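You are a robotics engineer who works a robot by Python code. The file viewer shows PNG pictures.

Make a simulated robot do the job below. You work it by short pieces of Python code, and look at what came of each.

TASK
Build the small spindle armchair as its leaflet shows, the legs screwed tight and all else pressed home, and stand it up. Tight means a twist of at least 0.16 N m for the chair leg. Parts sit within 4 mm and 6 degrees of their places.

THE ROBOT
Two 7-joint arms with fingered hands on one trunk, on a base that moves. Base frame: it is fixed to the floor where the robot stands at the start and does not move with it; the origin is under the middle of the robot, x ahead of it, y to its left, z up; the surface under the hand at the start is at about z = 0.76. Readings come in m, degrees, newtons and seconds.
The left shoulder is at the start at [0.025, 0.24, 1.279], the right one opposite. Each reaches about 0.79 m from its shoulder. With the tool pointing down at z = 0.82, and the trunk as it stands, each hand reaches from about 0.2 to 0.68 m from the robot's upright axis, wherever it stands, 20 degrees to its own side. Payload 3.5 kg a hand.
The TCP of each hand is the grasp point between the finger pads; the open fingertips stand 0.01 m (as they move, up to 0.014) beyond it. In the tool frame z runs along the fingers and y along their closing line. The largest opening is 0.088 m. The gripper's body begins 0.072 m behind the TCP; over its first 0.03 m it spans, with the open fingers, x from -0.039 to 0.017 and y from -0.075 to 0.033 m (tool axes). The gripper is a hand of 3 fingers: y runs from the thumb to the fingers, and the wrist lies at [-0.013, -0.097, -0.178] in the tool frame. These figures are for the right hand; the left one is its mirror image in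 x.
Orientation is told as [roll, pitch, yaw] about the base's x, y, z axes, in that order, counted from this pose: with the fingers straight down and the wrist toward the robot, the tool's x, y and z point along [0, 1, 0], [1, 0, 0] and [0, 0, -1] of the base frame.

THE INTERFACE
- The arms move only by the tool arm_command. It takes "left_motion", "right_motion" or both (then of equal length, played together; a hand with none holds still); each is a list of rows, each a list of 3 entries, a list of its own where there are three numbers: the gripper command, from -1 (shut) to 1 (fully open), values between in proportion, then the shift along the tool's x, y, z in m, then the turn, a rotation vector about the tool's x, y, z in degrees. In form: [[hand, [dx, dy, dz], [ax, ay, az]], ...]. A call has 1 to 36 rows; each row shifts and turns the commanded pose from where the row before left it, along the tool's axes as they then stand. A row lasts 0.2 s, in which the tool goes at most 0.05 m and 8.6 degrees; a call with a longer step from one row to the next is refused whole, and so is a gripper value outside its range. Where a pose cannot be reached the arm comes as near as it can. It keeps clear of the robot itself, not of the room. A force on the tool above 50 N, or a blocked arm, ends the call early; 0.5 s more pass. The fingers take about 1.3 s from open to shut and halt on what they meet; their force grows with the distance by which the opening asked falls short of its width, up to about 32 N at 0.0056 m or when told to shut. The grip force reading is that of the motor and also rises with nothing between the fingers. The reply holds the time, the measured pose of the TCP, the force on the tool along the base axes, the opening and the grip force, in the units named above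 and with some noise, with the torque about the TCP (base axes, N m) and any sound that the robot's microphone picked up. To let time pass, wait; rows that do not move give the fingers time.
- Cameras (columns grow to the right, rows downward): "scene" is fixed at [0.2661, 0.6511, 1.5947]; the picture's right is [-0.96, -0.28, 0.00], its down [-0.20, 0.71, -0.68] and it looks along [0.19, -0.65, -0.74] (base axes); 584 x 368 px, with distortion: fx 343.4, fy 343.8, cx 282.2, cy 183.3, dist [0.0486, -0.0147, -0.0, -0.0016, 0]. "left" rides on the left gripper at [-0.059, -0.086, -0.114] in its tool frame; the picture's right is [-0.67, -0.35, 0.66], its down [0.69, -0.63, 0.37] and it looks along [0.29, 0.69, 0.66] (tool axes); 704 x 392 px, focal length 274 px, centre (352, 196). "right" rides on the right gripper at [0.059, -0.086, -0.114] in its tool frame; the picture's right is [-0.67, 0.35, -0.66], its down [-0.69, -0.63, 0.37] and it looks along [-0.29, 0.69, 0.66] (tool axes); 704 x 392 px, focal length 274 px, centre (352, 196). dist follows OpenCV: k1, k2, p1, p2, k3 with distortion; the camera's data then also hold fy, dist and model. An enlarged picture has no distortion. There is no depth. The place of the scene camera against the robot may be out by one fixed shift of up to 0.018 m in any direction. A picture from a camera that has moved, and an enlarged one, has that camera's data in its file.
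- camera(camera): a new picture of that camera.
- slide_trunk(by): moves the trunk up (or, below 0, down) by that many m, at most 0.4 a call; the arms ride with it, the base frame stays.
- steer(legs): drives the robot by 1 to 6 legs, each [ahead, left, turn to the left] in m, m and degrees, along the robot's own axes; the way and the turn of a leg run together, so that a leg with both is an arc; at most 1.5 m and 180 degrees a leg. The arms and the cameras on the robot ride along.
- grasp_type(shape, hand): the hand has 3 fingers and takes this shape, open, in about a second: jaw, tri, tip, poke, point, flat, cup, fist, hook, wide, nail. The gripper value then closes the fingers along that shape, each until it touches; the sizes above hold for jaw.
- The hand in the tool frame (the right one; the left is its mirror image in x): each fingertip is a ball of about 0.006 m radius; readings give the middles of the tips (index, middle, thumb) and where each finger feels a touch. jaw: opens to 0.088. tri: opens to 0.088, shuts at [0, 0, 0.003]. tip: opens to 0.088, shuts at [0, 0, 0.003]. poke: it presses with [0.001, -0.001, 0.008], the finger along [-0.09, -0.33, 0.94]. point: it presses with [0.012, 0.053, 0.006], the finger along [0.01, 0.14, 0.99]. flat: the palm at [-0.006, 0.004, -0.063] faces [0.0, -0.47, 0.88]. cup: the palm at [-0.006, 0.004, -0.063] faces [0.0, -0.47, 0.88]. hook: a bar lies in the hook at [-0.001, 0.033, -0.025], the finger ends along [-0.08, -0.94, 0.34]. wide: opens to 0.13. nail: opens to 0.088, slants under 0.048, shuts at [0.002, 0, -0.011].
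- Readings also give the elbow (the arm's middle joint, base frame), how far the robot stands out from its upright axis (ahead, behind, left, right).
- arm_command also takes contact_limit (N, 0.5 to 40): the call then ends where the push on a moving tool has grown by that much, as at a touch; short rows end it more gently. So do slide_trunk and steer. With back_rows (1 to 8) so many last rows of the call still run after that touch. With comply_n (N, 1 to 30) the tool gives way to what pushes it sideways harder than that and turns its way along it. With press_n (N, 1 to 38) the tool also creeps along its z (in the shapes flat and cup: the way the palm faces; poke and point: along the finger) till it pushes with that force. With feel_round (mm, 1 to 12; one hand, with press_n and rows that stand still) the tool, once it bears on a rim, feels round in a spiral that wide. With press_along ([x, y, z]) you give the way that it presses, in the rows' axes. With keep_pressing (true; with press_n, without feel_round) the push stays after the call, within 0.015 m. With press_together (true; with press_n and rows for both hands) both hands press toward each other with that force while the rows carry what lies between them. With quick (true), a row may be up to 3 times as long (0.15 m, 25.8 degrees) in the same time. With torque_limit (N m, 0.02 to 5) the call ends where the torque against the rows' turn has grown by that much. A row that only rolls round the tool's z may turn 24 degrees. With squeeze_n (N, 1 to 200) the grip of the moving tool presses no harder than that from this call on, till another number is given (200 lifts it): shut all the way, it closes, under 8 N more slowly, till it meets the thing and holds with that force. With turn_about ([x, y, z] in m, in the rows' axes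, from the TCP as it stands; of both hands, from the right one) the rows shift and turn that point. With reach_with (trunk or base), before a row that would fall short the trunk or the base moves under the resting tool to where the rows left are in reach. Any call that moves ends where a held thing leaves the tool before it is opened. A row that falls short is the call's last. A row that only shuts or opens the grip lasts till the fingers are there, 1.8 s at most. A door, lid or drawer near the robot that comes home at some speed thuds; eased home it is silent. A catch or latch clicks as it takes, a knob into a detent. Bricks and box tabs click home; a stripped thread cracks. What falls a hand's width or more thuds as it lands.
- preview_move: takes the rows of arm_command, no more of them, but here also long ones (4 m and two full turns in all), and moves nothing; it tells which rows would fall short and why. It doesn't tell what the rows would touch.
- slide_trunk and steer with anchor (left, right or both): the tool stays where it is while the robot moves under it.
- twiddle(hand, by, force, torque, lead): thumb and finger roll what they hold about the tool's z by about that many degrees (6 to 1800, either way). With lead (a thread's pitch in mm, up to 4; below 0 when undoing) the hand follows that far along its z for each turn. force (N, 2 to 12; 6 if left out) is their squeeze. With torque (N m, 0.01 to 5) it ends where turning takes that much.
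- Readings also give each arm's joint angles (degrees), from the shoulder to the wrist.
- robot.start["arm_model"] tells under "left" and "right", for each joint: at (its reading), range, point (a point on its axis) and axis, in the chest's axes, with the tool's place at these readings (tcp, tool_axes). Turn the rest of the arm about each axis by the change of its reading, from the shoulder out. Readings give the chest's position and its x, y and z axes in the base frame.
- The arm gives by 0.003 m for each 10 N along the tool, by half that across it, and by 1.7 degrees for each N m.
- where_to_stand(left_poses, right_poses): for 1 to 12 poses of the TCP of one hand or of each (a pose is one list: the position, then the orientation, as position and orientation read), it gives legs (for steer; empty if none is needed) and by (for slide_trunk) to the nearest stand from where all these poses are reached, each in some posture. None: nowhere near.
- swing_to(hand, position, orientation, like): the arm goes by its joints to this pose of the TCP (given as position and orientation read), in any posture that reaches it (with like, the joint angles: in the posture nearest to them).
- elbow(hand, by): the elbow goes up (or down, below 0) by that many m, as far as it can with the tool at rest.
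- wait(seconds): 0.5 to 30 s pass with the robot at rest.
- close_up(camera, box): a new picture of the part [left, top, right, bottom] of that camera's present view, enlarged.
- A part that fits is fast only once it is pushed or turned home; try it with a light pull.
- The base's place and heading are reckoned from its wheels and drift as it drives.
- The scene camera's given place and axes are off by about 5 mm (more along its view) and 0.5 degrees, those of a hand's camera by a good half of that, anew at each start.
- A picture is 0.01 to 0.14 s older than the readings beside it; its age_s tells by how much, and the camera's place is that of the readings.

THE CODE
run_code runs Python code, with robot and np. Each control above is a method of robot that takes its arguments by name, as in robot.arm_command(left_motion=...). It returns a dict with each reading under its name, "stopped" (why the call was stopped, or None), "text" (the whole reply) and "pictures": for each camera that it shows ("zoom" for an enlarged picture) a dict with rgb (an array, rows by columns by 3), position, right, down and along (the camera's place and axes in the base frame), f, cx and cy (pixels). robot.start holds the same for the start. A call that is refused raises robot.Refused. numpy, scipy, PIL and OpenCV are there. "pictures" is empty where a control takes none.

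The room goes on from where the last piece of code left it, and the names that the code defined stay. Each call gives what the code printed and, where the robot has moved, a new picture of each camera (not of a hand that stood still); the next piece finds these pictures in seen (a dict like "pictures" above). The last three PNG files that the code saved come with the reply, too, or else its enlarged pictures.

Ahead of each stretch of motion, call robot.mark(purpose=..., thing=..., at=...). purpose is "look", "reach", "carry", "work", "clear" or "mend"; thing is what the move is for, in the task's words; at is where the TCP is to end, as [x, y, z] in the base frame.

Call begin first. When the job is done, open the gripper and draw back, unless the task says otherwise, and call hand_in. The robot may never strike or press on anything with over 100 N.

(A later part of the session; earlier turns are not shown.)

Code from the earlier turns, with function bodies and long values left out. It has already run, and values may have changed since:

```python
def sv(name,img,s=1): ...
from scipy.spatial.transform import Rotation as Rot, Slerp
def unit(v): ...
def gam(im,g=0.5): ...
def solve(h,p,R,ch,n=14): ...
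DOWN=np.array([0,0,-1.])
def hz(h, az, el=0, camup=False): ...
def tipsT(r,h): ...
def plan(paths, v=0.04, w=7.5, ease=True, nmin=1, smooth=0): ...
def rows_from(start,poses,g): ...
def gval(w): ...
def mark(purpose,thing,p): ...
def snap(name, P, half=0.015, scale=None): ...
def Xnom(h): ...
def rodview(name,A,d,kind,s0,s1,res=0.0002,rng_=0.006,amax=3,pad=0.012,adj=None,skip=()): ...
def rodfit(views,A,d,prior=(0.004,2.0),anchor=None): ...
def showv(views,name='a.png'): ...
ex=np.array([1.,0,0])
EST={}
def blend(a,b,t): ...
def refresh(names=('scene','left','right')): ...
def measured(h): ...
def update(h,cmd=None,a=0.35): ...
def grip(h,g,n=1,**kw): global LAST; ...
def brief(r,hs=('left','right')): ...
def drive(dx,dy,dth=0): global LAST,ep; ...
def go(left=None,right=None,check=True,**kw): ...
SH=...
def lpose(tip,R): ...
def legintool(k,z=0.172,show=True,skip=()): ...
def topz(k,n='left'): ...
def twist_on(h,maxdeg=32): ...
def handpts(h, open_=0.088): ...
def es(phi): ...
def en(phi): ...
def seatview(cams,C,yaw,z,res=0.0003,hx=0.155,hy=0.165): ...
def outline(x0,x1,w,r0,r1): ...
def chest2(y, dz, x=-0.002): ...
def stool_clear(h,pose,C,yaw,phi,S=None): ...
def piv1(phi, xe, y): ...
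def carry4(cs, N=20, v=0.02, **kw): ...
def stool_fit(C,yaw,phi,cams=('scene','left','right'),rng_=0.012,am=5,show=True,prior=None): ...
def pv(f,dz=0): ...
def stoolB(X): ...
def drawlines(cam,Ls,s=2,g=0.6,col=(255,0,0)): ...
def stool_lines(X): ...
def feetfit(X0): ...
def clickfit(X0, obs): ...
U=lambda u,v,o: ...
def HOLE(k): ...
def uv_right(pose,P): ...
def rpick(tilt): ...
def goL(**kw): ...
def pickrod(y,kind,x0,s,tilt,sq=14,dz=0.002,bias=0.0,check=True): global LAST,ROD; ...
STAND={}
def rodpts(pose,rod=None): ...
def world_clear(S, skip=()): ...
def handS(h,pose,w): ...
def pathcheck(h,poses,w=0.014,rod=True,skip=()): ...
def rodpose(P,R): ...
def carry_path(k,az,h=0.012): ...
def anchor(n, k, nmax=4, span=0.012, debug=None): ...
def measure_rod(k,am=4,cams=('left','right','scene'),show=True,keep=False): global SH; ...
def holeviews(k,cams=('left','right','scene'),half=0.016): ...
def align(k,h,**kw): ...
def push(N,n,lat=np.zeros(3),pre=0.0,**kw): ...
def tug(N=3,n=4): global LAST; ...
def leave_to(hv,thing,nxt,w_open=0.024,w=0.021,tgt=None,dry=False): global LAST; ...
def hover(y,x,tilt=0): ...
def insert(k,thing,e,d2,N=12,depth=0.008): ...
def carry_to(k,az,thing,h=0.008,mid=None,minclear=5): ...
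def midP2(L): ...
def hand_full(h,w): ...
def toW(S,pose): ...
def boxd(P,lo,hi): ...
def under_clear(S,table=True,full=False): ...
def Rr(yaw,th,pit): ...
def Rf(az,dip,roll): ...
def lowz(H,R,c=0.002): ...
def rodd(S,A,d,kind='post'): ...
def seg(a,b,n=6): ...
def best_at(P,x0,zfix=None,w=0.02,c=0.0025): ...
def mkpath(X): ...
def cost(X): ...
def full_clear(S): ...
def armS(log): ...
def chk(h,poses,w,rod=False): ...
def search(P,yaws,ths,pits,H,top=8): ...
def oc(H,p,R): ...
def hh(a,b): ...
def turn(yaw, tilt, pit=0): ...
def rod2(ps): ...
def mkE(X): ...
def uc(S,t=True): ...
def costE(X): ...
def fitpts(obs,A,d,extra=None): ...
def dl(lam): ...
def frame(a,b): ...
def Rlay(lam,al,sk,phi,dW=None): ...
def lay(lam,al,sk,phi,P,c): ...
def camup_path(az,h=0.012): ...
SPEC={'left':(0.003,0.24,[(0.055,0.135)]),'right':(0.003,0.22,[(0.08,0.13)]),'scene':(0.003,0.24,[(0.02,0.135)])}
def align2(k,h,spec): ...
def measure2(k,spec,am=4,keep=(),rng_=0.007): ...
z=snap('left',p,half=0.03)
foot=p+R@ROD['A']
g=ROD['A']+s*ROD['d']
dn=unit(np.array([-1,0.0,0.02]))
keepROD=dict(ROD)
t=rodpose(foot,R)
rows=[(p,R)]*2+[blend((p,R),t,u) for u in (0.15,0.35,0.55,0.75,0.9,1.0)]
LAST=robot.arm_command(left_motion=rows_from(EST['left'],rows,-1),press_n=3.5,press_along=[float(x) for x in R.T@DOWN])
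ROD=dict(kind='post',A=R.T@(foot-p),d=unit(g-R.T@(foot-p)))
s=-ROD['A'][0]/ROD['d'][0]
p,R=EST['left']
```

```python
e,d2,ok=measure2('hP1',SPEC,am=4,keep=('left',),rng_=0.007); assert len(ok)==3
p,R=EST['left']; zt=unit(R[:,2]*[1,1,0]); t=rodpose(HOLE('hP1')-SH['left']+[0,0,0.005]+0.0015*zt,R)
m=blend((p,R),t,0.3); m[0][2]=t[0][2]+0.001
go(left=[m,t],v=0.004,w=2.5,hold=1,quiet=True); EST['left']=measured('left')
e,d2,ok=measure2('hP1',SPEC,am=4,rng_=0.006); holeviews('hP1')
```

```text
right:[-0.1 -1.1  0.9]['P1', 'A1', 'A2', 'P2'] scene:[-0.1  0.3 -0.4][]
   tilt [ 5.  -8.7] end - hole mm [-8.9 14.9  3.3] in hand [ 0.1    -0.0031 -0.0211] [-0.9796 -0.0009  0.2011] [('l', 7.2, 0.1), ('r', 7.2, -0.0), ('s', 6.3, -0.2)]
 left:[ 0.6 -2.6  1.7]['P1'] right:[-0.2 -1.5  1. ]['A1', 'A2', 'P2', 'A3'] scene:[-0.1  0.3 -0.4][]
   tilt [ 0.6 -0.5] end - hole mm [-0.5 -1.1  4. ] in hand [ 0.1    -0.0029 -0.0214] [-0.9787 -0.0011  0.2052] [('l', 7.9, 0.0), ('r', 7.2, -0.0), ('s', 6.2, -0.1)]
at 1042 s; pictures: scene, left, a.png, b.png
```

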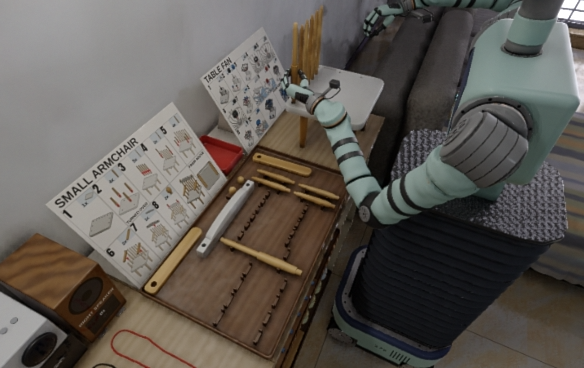

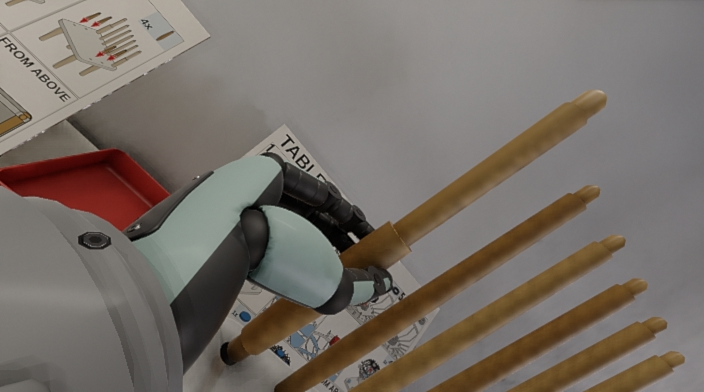

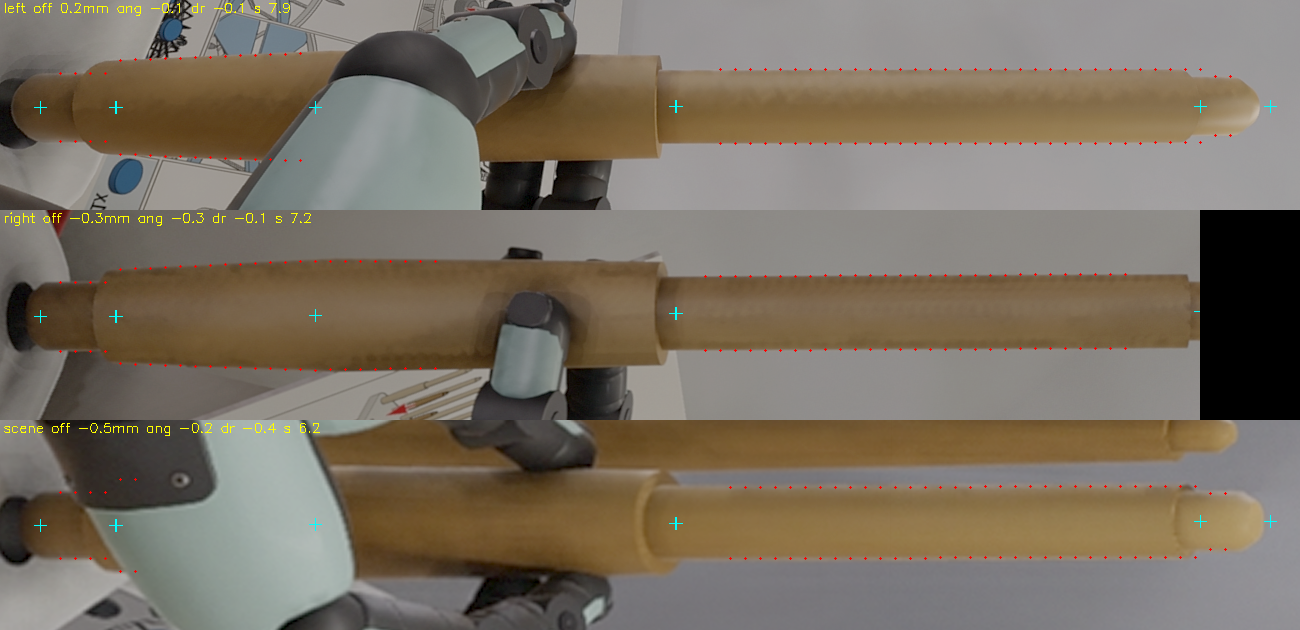

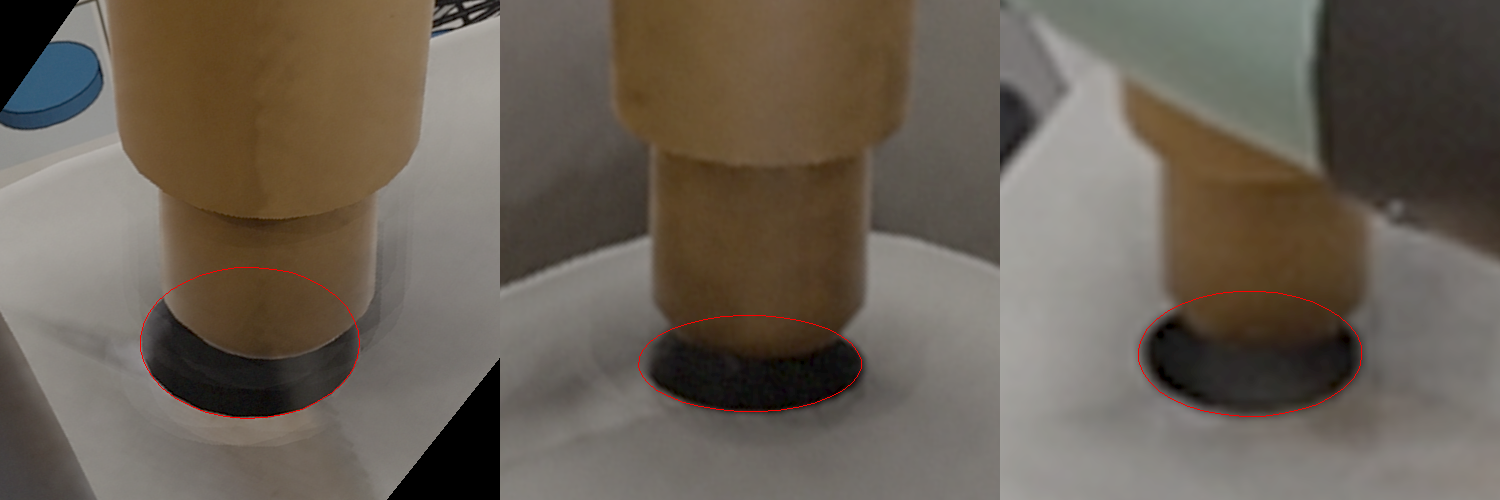

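```python
p,R=EST['left']; mark('work','back post',p-[0,0,0.017])
go(left=[(p+[0.0007,0,-0.003],R),(p+[0.0007,0,-0.011],R)],v=0.002,contact_limit=3.5); EST['left']=measured('left')
refresh(); holeviews('hP1')
```

```text
t 1044.0 stopped: None | trunk [-0.283, 0.172]
  left T [ 0.5328 -0.1989  1.0525] rpy [-101.1    0.3   30. ] F [ 0.7  0.4 -0.9] M [ 0.01 -0.03  0.01] w 0.0138 grip 14.9 q [26, -1, -35, 94, -46, -30, 164]
     touch [[-0.0049, 0.0086, 0.0031], [0.0099, 0.0091, 0.0005], [0.0013, -0.0133, 0.002]]
   off target left [ 1.  -0.2  0.6] mm [ 0. -0. -0.] elbow [0.1635 0.0997 0.9343]
at 1044 s; pictures: scene, left, b.png
```

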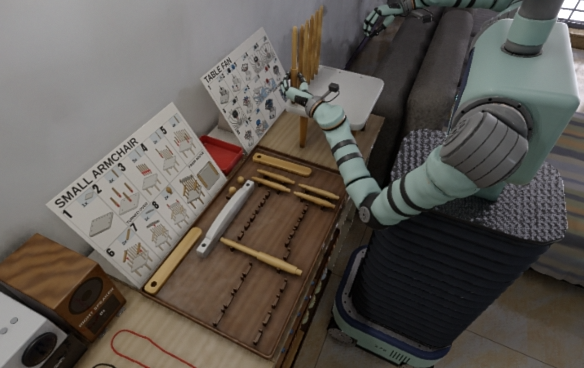

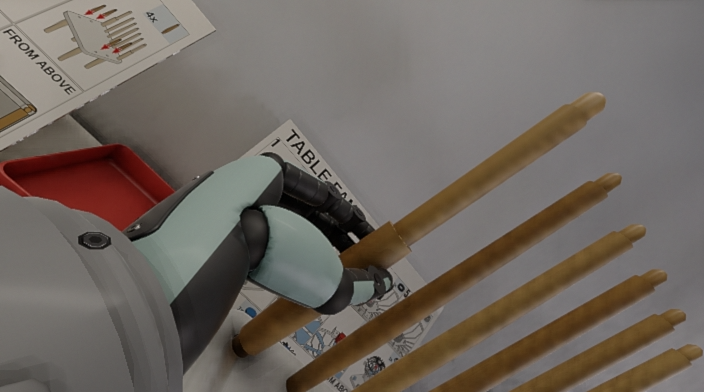

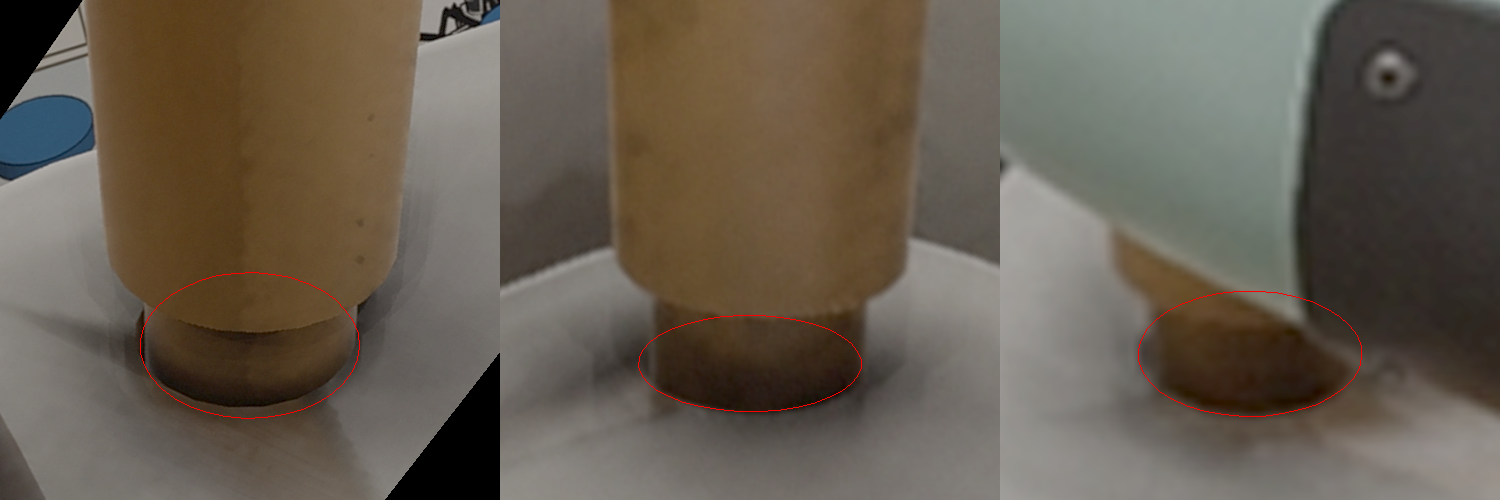

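```python
push(11,7,lat=np.array([-0.001,0,0])); print(LAST.get('heard'))
refresh(); holeviews('hP1')
```

```text
t 1045.9 stopped: None | trunk [-0.283, 0.172]
  left T [ 0.5314 -0.198   1.0413] rpy [-101.6   -0.2   30. ] F [-0.   1.2  8.2] mean [0.83 1.12 5.62] M [ 0.   -0.08  0.01] w 0.0139 grip 15.0 q [25, -2, -34, 92, -52, -26, 167]
     touch [[-0.0052, 0.0086, 0.0032], [0.0108, 0.0079, 0.0013], [-0.0021, -0.0116, 0.0018]]
  + heard snap
     went mm [ -2.1   0.2 -11.1] tips [[-0.005, 0.012, 0.0028], [0.0098, 0.0108, 0.0032], [-0.0019, -0.0155, 0.0033]] ['heard: snap']
snap
at 1046 s; pictures: scene, left, b.png
```

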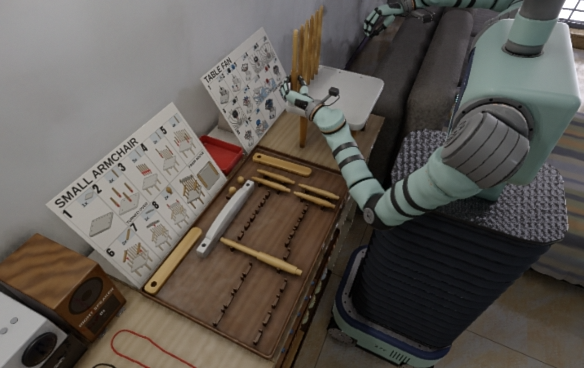

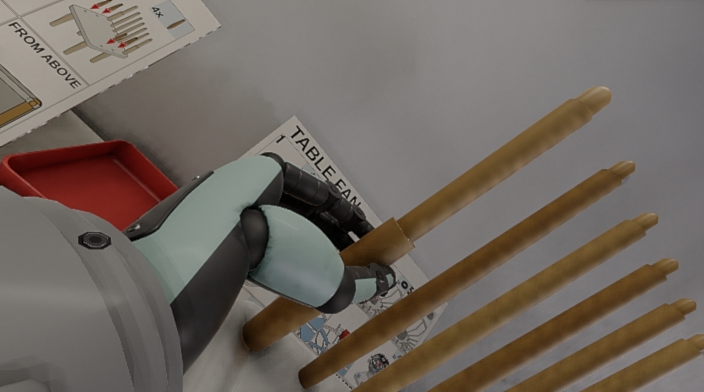

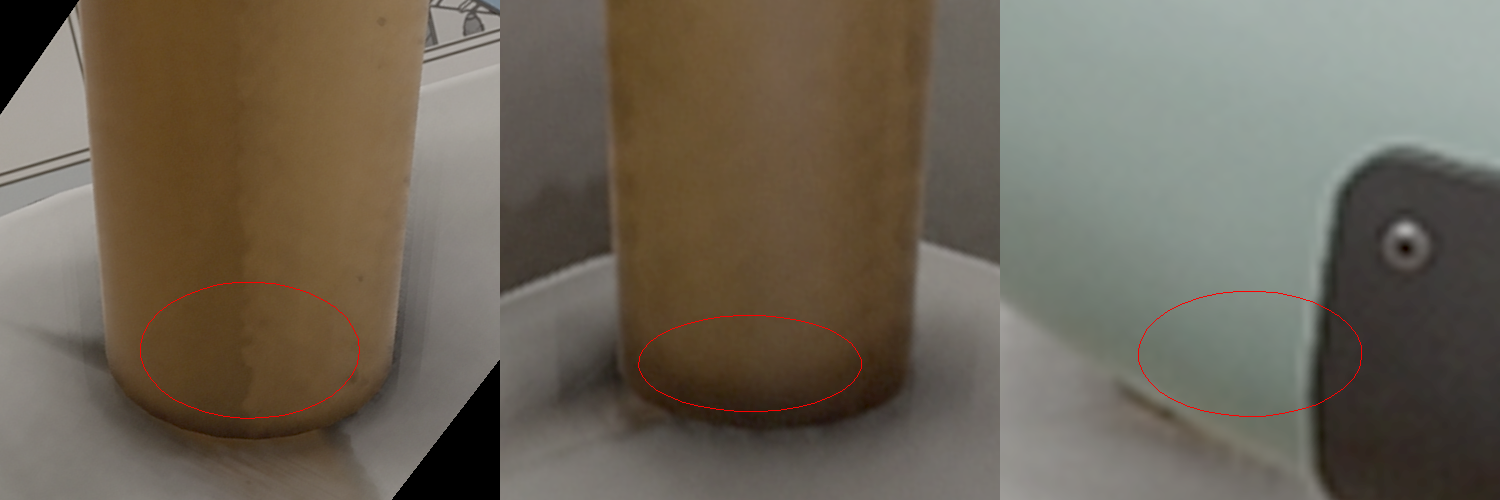

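```python
STAND['hP1']='post'
p,R=EST['left']; hv=hover(0.2555,0.2955+0.112)
a=(p-0.045*R[:,2]*[1,1,0]+[0,0,0.004],R); ref=(a[0],hz('left',-55,camup=True))
m1=blend(ref,hv,0.25); m1[0][:]=[0.46,0.0,1.02]; m2=blend(ref,hv,0.8); m2[0][:]=[0.42,0.20,0.90]
LV=[a,m1,m2,hv]; pl=plan({'left':[EST['left']]+LV},0.04,8,smooth=1); lg=chk('left',pl['left'][1:],0.028)
print(robot.preview_move(left_motion=rows_from(EST['left'],pl['left'],-1)[:36])['text'].split('\n')[0],len(pl['left']))
ROD1=dict(kind='post',A=np.array([-0.112,-0.002,0.002]),d=np.array([1.,0,0])); keepROD=ROD; ROD=ROD1
for by in (-0.221,-0.245):
  for az in (-10,0,8):
    t=rodpose(HOLE('hP2')+[0,0,-0.015],hz('left',az)); so=solve('left',t[0],t[1],chest2(by,0),n=12)
    print(by,az,[world_clear(toW(hand_full('left',w),t)) for w in (0.015,0.025)],[(np.round(s[1]),round(s[2],3)) for s in so[:2]])
ROD=keepROD
```

```text
left hand ('tray', 27) [41, 74, 105, 129, 156, 180, 187, 176, 169, 162, 150, 139, 128, 116, 105, 91, 73, 54, 38, 27]
left err 0.0001 margin 12 body 0.050 low elbow [0.1406 0.1552 0.9237] q end [ 35.  70. -51.  80. -83.  74.  67.]
    room clearance of forearm (0.116, array([0.2201, 0.0775, 0.953 ]), 'table')
   forearm ('seat', 104)
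every row is in reach 21
-0.221 -10 [('seat', -3), ('seat', -3)] [(array([  95.,    8., -100.,   81.,   -8.,  -59.,   52.]), np.float64(0.081)), (array([ 58.,   1., -58.,  80., -15., -37., -12.]), np.float64(0.073))]
-0.221 0 [('seat', -3), ('seat', -3)] [(array([  96.,    3., -100.,   78.,    6.,  -71.,   51.]), np.float64(0.068)), (array([ 63.,  -2., -64.,  77., -17., -54.,   5.]), np.float64(0.066))]
-0.221 8 [('seat', -3), ('seat', -3)] [(array([ 96.,  -2., -99.,  73.,  14., -79.,  50.]), np.float64(0.057)), (array([ 72.,  -4., -73.,  73.,  -9., -70.,  21.]), np.float64(0.061))]
-0.245 -10 [('seat', -3), ('seat', -3)] [(array([ 93.,  13., -99.,  86.,  -9., -59.,  51.]), np.float64(0.092)), (array([ 47.,  -3., -47.,  85.,  -6., -32., -40.]), np.float64(0.063))]
-0.245 0 [('seat', -3), ('seat', -3)] [(array([ 94.,   7., -99.,  84.,   4., -73.,  50.]), np.float64(0.079)), (array([  99.,    6., -104.,   84.,    7.,  -74.,   56.]), np.float64(0.074))]
-0.245 8 [('seat', -3), ('seat', -3)] [(array([ 94.,   3., -98.,  79.,  13., -82.,  50.]), np.float64(0.069)), (array([ 79.,   3., -82.,  79.,  -1., -76.,  31.]), np.float64(0.076))]
at 1046 s; pictures: scene
```

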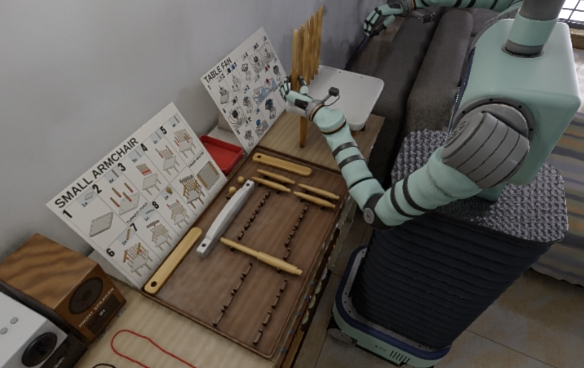

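```python
refresh(); p,R=EST['left']; Cc=p+R@np.array([-0.059,-0.086,-0.114]); t,Rc=Xnom('left'); Rw=R@Rc
def boxlines(c,Rb,h):
    V=np.array([[i,j,k] for i in(-1,1) for j in(-1,1) for k in(-1,1)])*h; W=c+V@Rb.T
    return [np.array([W[i],W[j]]) for i in range(8) for j in range(i) if (V[i]!=V[j]).sum()==1]
hb=np.array([0.0125,0.0125,0.0115]); cb=Cc-Rw[:,2]*0.0125
ims=[]
for n in ('scene','right'):
    z=snap(n,Cc,half=0.04)
    if z is not None: ims.append(drawlines(z,boxlines(cb,Rw,hb),s=2,g=0.5))
for i,im in enumerate(ims): sv('ab'[i]+'.png',im)
V=np.array([[i,j,k] for i in(-1,1) for j in(-1,1) for k in(-1,1)])*hb; print(((cb+V@Rw.T-p)@R).min(0))
```

```text
[-0.0828 -0.1149 -0.1426]
at 1046 s; pictures: a.png
```

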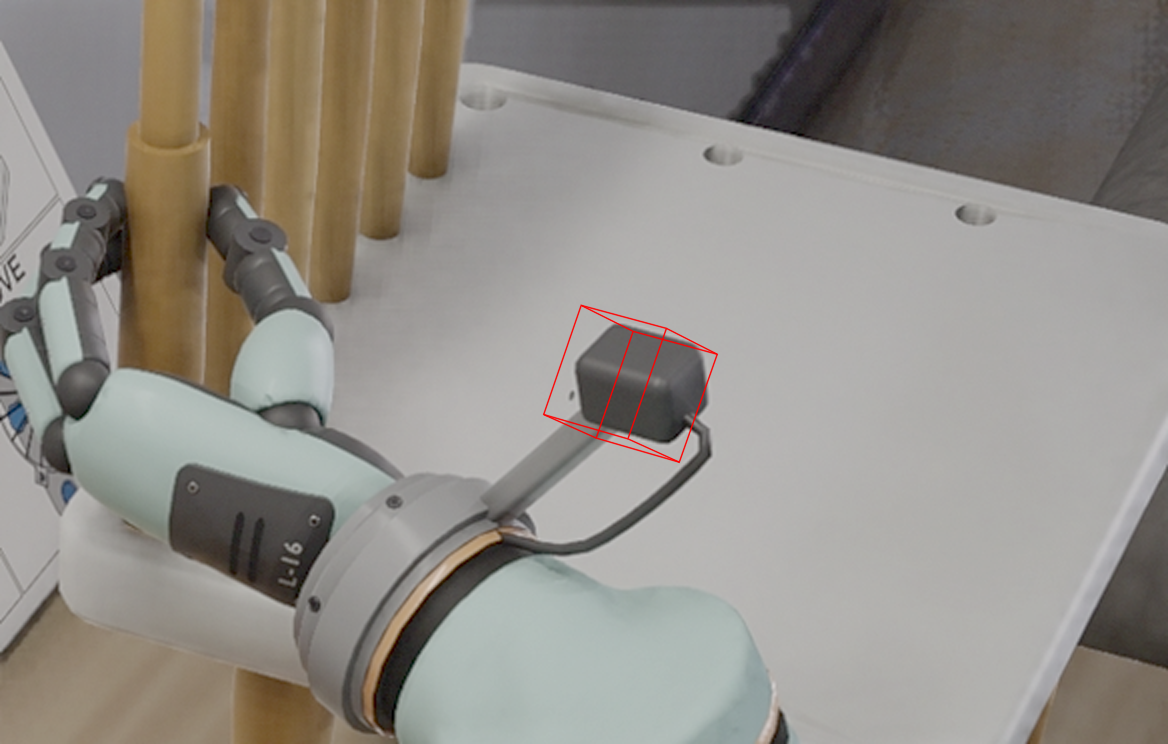

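```python
_hf=hand_full
def hand_full(h,w):
    S=_hf(h,w); S=S[np.abs(S[:,3]-0.028)>1e-6]; sg=-1 if h=='left' else 1
    return np.r_[S,[[sg*0.0626,-0.0946,-0.122,0.019],[sg*0.05,-0.108,-0.14,0.012]]]
mark('clear','back post',a[0]); grip('left',gval(0.027),n=1)
mark('reach','second back post',hv[0]-[0,0,0.0335])
goL(left=LV,v=0.04,w=8,smooth=1,hold=1)
refresh(); A=np.array([0.2955,0.2545,0.7875])
vs=[rodview('left',A,ex,'post',0.003,0.24,rng_=0.005,amax=1.5,skip=[(0.09,0.2)]),rodview('right',A,ex,'post',0.003,0.24,rng_=0.008,amax=2),rodview('scene',A,ex,'post',0.003,0.24,rng_=0.005,amax=1.5)]
showv([v for v in vs if v]); print([(v['name'],round(v['a']*1000,1),v['n'],round(v['score'],1)) for v in vs if v])
```

```text
t 1048.0 stopped: None | trunk [-0.282, 0.172]
  left T [ 0.5317 -0.1985  1.0417] rpy [-101.5   -0.2   30. ] F [ 0.3 -1.2 -0.2] mean [-0.77  0.32  0.88] M [-0.01  0.04  0.01] w 0.0267 grip 0.1 q [25, -2, -34, 92, -51, -26, 167]
     tips [[-0.0052, 0.0187, 0.003], [0.0099, 0.0197, 0.0033], [0.0006, -0.0202, 0.0028]]
t 1053.2 stopped: None | trunk [-0.282, 0.172]
  left T [0.4055 0.2562 0.8205] rpy [ -0.3   0.3 -89.9] F [ 0.7  1.3 -0.1] M [-0.    0.01  0.  ] w 0.0268 grip 0.1 q [38, 72, -57, 82, -78, 70, 67]
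   off target left [-2.6  0.4 -1.5] mm [0.3 0.3 0.1] elbow [0.162  0.3939 1.1302]
[('left', np.float64(2.7), array([ 0.    ,  0.8773, -0.48  ]), np.float64(7.1)), ('right', np.float64(0.3), array([-0.    ,  0.4397,  0.8982]), np.float64(2.1)), ('scene', np.float64(5.1), array([ 0.   ,  0.891, -0.454]), np.float64(0.6))]
at 1053 s; pictures: scene, left, a.png
```

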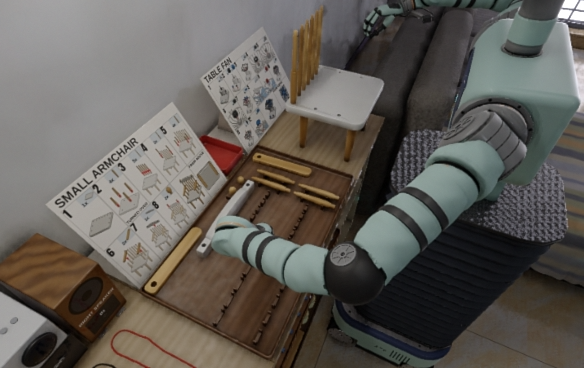

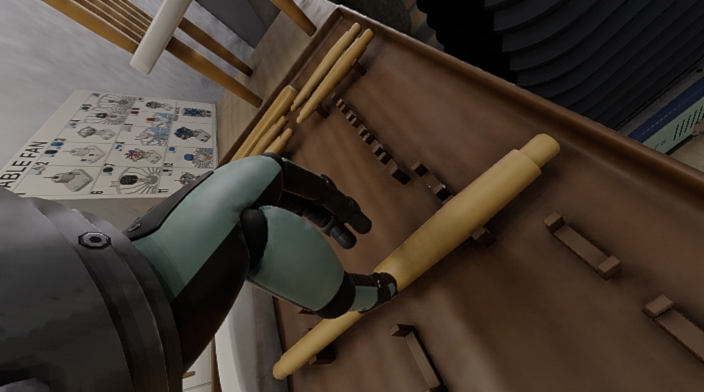

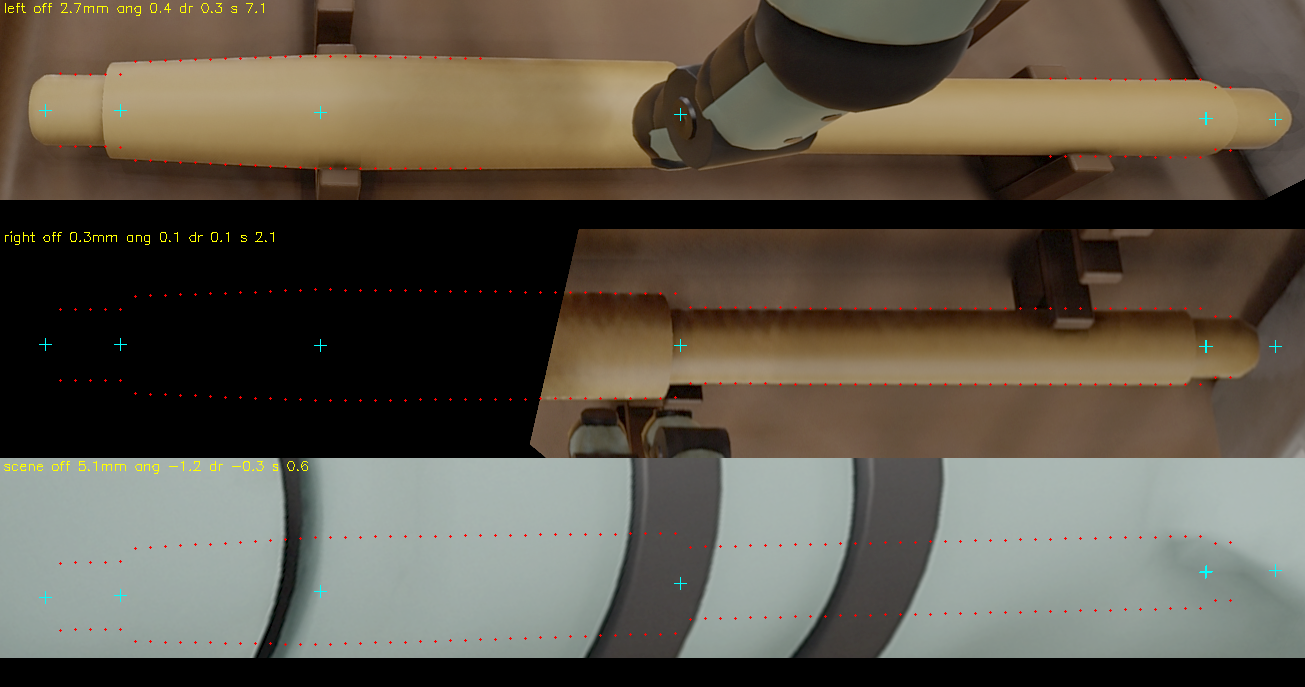

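```python
R=rpick(0); t=np.array([0.406,0.2552,0.7888])
go(left=[(t+[0,0,0.018],R)],v=0.012,quiet=True); go(left=[(t,R)],v=0.008,contact_limit=3,hold=1); EST['left']=measured('left')
refresh(('left','right')); p,R=EST['left']; A=np.array([0.294,0.2571,0.7866])
vs=[rodview('left',A,ex,'post',0.003,0.24,rng_=0.004,amax=1.5,skip=[(0.095,0.2)]),rodview('right',A,ex,'post',0.13,0.24,rng_=0.005,amax=1)]
for v in vs: v['sig']=0.0004
showv(vs); A7,d7=rodfit(vs,A,ex,prior=(0.004,0.5)); s=(p-A7)@d7; print('s',s,'in hand',R.T@(A7+s*d7-p),R.T@d7)
z=snap('right',p,half=0.02); tp=tipsT(LAST,'left')
sv('b.png',drawlines(z,[np.array([A7,A7+0.246*d7])]+[np.array([q-0.006*R[:,2],q+0.006*R[:,2]]) for q in tp]+[np.array([q-0.003*R[:,0],q+0.003*R[:,0]]) for q in tp],s=2,g=0.5))
```

```text
t 1055.7 stopped: None | trunk [-0.282, 0.172]
  left T [0.4076 0.254  0.7877] rpy [ -0.1  -0.1 -89.9] F [-0.5 -0.5 -0.1] M [-0.03 -0.02  0.  ] w 0.0268 grip 0.0 q [37, 68, -58, 76, -78, 70, 64]
   off target left [ 1.4 -1.  -0.3] mm [-0.1  0.1  0.1] elbow [0.1683 0.3847 1.1107]
s 0.1134407093786912 in hand [ 0.     -0.0023  0.002 ] [ 1.      0.0008 -0.0019]
at 1056 s; pictures: scene, left, a.png, b.png
```

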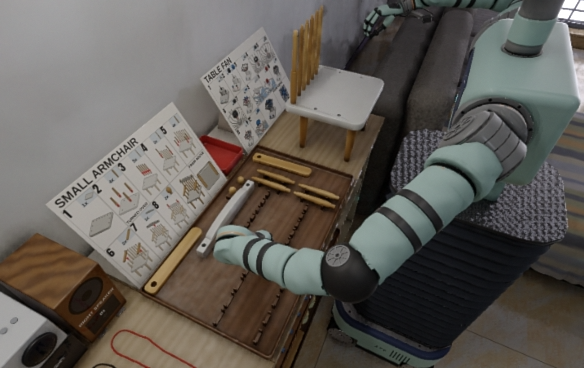

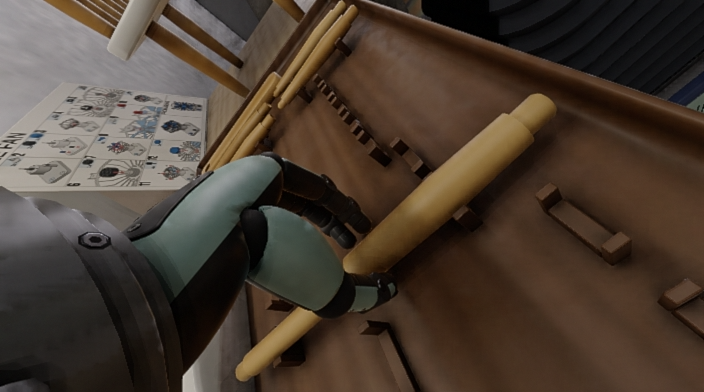

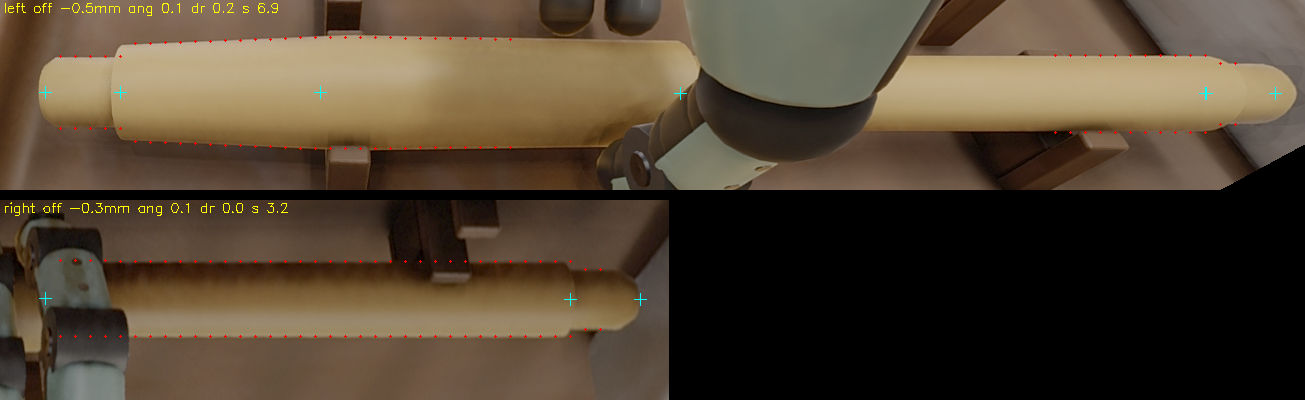

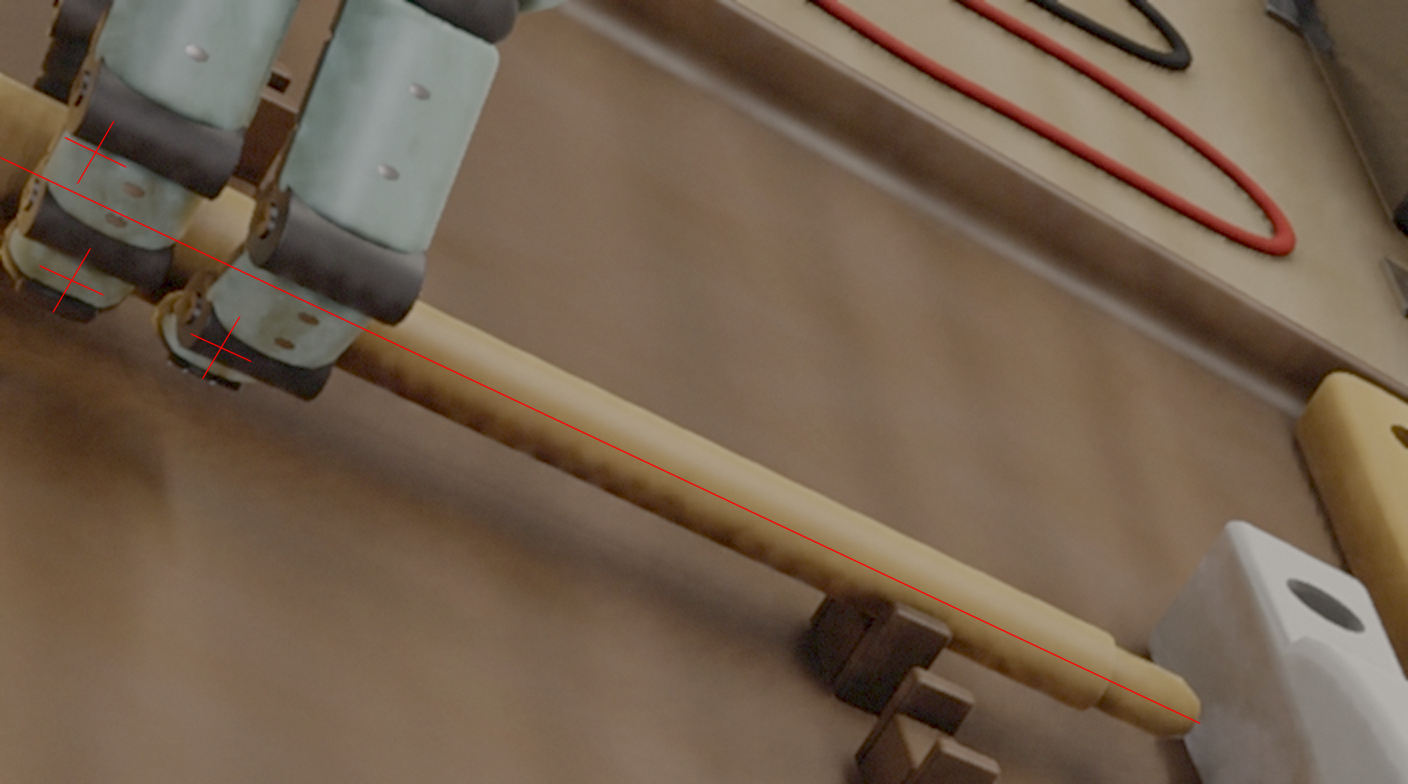

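```python
p,R=EST['left']; go(left=[(p+[-0.003,0.0005,0.0003],R)],v=0.004,quiet=True)
grip('left',-1,n=2,squeeze_n=15); EST['left']=measured('left')
refresh(('left','right')); p,R=EST['left']; A=A7
vs=[rodview('left',A,ex,'post',0.003,0.24,rng_=0.005,amax=4,skip=[(0.095,0.2)]),rodview('right',A,ex,'post',0.135,0.24,rng_=0.006,amax=4)]
for v in vs: v['sig']=0.0004
showv(vs); A7,d7=rodfit(vs,A,ex,prior=(0.004,3)); s=(p-A7)@d7; print('s',s,'in hand',R.T@(A7+s*d7-p),R.T@d7); ROD=dict(kind='post',A=R.T@(A7-p),d=R.T@d7)
```

```text
t 1057.6 stopped: None | trunk [-0.282, 0.172]
  left T [0.4031 0.2545 0.7873] rpy [ -0.1  -0.1 -89.9] F [0.8 0.1 0.7] mean [-0.06  0.11  0.27] M [ 0.01 -0.02  0.  ] w 0.0161 grip 15.0 q [36, 68, -58, 77, -78, 69, 64]
     touch [[-0.0054, 0.008, 0.003], [0.0094, 0.0068, 0.0035], [-0.0006, -0.0121, 0.0041]]
     tips [[-0.0052, 0.0107, 0.0034], [0.0091, 0.0113, 0.0029], [0.0004, -0.0169, 0.0014]]
s 0.109263057187519 in hand [-0.     -0.0021  0.0023] [ 0.9999 -0.0104 -0.0006]
at 1058 s; pictures: scene, left, a.png
```

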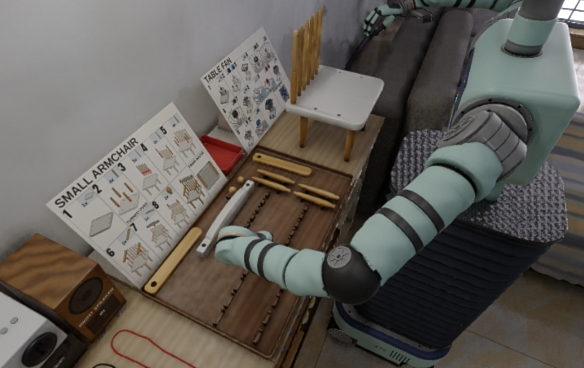

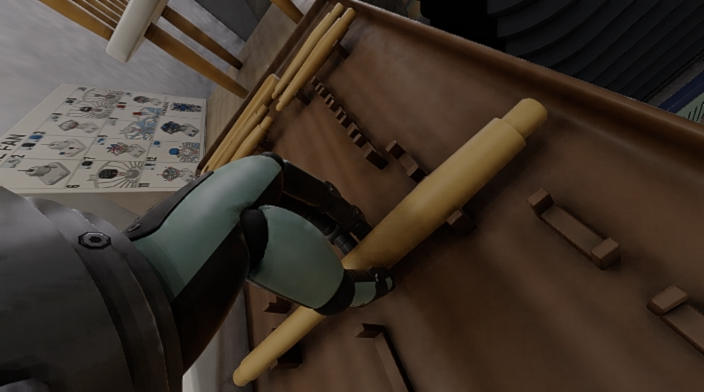

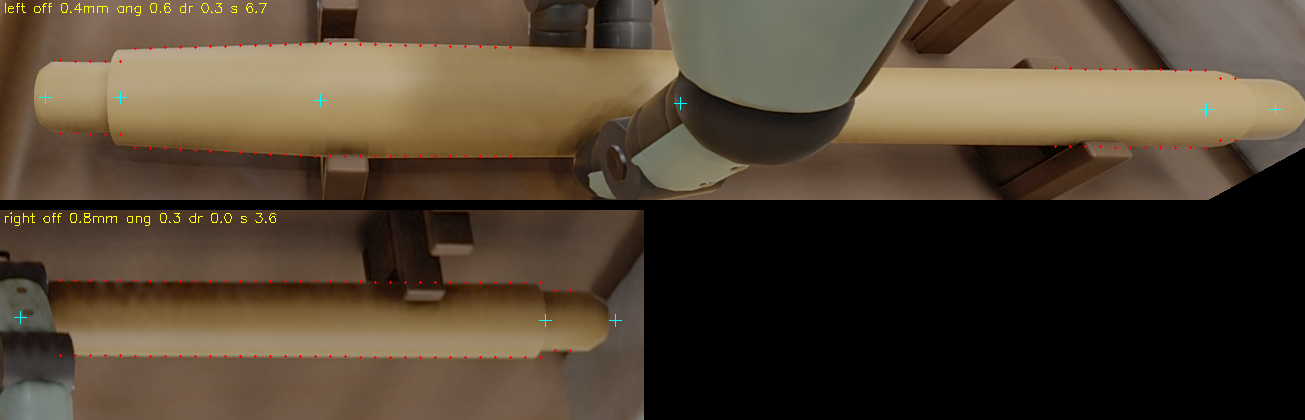

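```python
ROD['A']=ROD['A']-0.001*ROD['d']
p,R=EST['left']; up=(p+[0,-0.005,0.04],R); U=(np.array([0.45,0.10,0.98]),rodpose(np.zeros(3),hz('left',-65))[1])
m=blend(up,U,0.5); m[0][2]=0.915
L=[up,m,U]; pl=go(left=L,v=0.03,w=7,smooth=1,dry=True,quiet=True); chk('left',pl['left'],0.016); print('   rod',[full_clear(rod2(ps))[1] for ps in pl['left']])
mark('carry','second back post',HOLE('hP2')+[0,0,0.122])
goL(left=L,v=0.03,w=7,smooth=1,hold=1); print(LAST['left_fingertips'])
refresh(); p,R=EST['left']; A=p+R@ROD['A']; d=R@ROD['d']
vs=[rodview('left',A,d,'post',0.003,0.24,rng_=0.008,amax=9,skip=[(0.095,0.2)]),rodview('right',A,d,'post',0.003,0.24,rng_=0.008,amax=9,skip=[(0.09,0.13)]),rodview('scene',A,d,'post',0.003,0.24,rng_=0.008,amax=9,skip=[(0.06,0.14)])]
vs=[v for v in vs if v]; showv(vs); A7,d7=rodfit([v for v in vs if v['score']>3],A,d,prior=(0.003,8)); s=(p-A7)@d7; print([v['score'] for v in vs],'s',s,'in hand',R.T@(A7+s*d7-p),R.T@d7)
```

```text
left err 0.0002 margin 53 body 0.199 low elbow [0.1867 0.3507 1.0584] q end [ 33.  54. -35.  74. -61. 105. -44.]
    room clearance of forearm (0.141, array([0.4163, 0.3494, 0.9858]), 'table')
18 rows; ['every row is in reach']
left hand ('tray', 12) [12, 31, 45, 56, 66, 77, 88, 99, 109, 119, 120, 116, 113, 111, 110, 110, 110, 112]
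left err 0.0002 margin 53 body 0.199 low elbow [0.1867 0.3507 1.0584] q end [ 33.  54. -35.  74. -61. 105. -44.]
    room clearance of forearm (0.141, array([0.4163, 0.3494, 0.9858]), 'table')
   forearm ('tray', 159)
   rod [8, 27, 33, 35, 36, 36, 38, 39, 41, 43, 44, 46, 49, 53, 59, 65, 71, 76]
t 1061.8 stopped: None | trunk [-0.282, 0.172]
  left T [0.4487 0.0991 0.9802] rpy [  90.1    0.7 -155.1] F [-0.6 -0.  -0.6] M [-0.01  0.02  0.01] w 0.013 grip 15.2 q [33, 54, -35, 75, -61, 105, -44]
     touch [[-0.0048, 0.0083, 0.0031], [0.0102, 0.0064, 0.0026], [-0.0006, -0.0131, 0.0027]]
   off target left [-1.4 -0.5  0.7] mm [-0.1 -0.1 -0.1] elbow [0.1827 0.35   1.0583]
[[-0.0052, 0.0107, 0.0034], [0.0105, 0.0106, 0.0032], [0.0004, -0.0174, 0.0033]]
[np.float64(7.423795700073242), np.float64(2.1942739486694336), np.float64(3.661123514175415)] s 0.11017161790180326 in hand [-0.0001 -0.0023  0.0026] [ 0.9994 -0.028   0.0187]
at 1062 s; pictures: scene, left, a.png
```

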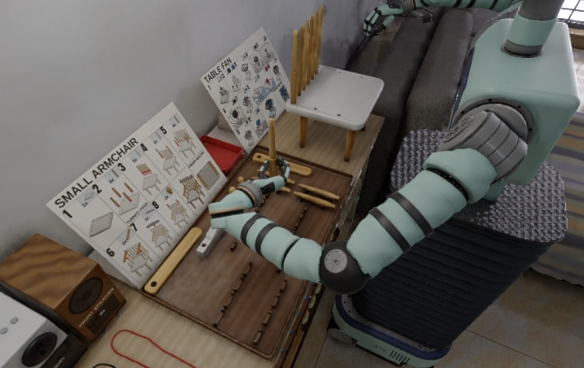

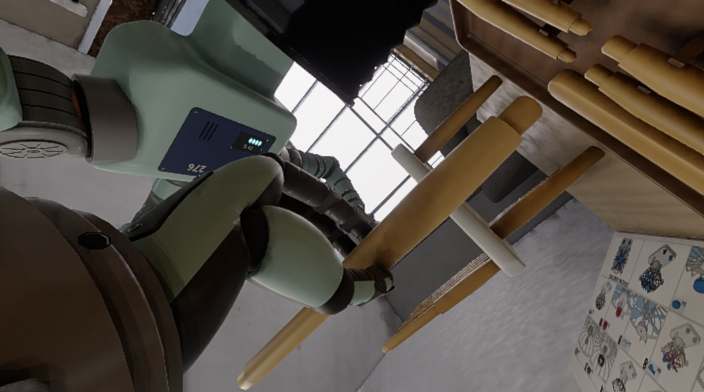

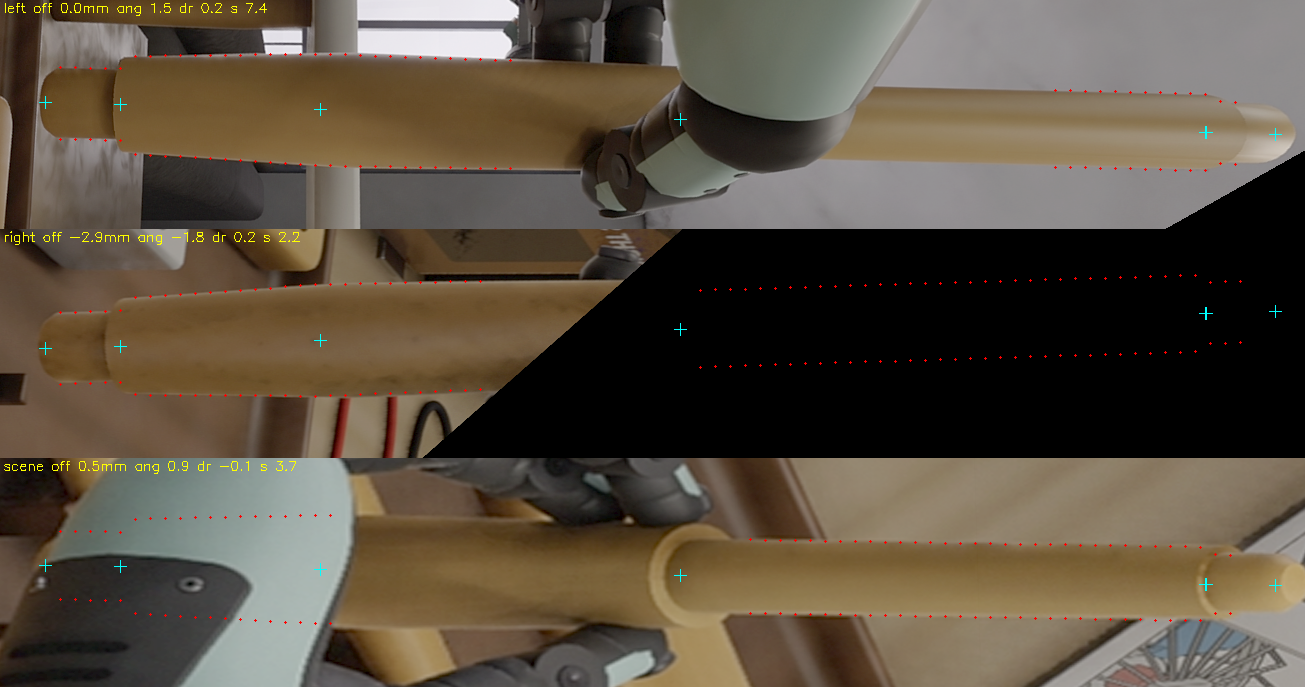

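```python
ROD=dict(kind='post',A=R.T@(A7-p),d=R.T@d7)
drive(0,-0.124,-0.4)
for h in ('left','right'): EST[h]=measured(h)
refresh()
for n in ('right',): SH[n],js=anchor(n,'hP2',nmax=5,span=0.015); print(n,SH[n],js)
def pathP2(az,h=0.012):
    p,R=EST['left']; t=rodpose(HOLE('hP2')-SH['right']+[0,0,h],hz('left',az)); pre=(t[0]-0.045*t[1][:,2]+[0,-0.004,0.022],t[1])
    m1=blend((p,R),pre,0.15); m1[0][:]=[0.435,-0.08,1.105]; m2=blend((p,R),pre,0.55); m2[0][:]=[0.435,-0.26,1.125]; m3=blend((p,R),pre,0.92); m3[0][:]=[0.455,-0.41,1.115]
    return [m1,m2,m3,pre,t]
for az in (0,6):
    L=pathP2(az); pl=plan({'left':[EST['left']]+L},0.03,7,smooth=1); lg=chk('left',pl['left'],0.015); print('   rod',[full_clear(rod2(ps))[1] for ps in pl['left']],lg[-1][3])
    print(robot.preview_move(left_motion=rows_from(EST['left'],pl['left'],-1)[:36])['text'].split('\n')[0],min(hh(toW(hand_full('left',0.015),a),toW(hand_full('right',0.003),EST['right'])) for a in pl['left']))
```

```text
base [-0.0045 -0.2345  0.    ] -10.1 None
right [-0.0009 -0.0012 -0.0003] ['P2', 'A3', 'A4', 'A1', 'A2']
left hand ('hS5_', 12) [130, 129, 134, 142, 130, 111, 91, 76, 69, 71, 70, 68, 67, 64, 60, 54, 44, 33, 23, 12]
left err 0.0001 margin 15 body 0.083 low elbow [0.1817 0.2309 1.0605] q end [ 90.   8. -90.  83.   3. -69.  37.]
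    room clearance of forearm (0.169, array([0.4575, 0.1653, 1.0139]), 'table')
   forearm ('seat', 94)
   rod [83, 108, 110, 102, 90, 70, 49, 39, 42, 46, 47, 47, 45, 43, 41, 38, 31, 22, 12, 5] [ 0.3409 -0.074   1.1778]
every row is in reach 93
left hand ('hS5_', 16) [130, 129, 133, 141, 133, 116, 96, 81, 71, 70, 71, 71, 68, 65, 64, 61, 53, 45, 35, 24, 16]
left err 0.0002 margin 13 body 0.074 low elbow [0.1816 0.2308 1.0603] q end [ 89.   4. -87.  80.   8. -76.  35.]
    room clearance of forearm (0.168, array([0.4574, 0.1656, 1.0131]), 'table')
   forearm ('seat', 94)
   rod [82, 106, 111, 103, 92, 75, 54, 41, 41, 44, 47, 47, 46, 44, 42, 40, 36, 30, 21, 12, 5] [ 0.3343 -0.0905  1.1678]
every row is in reach 83
at 1064 s; pictures: scene, right, left, 3524_zoom.png, 3525_zoom.png, 3526_zoom.png
```

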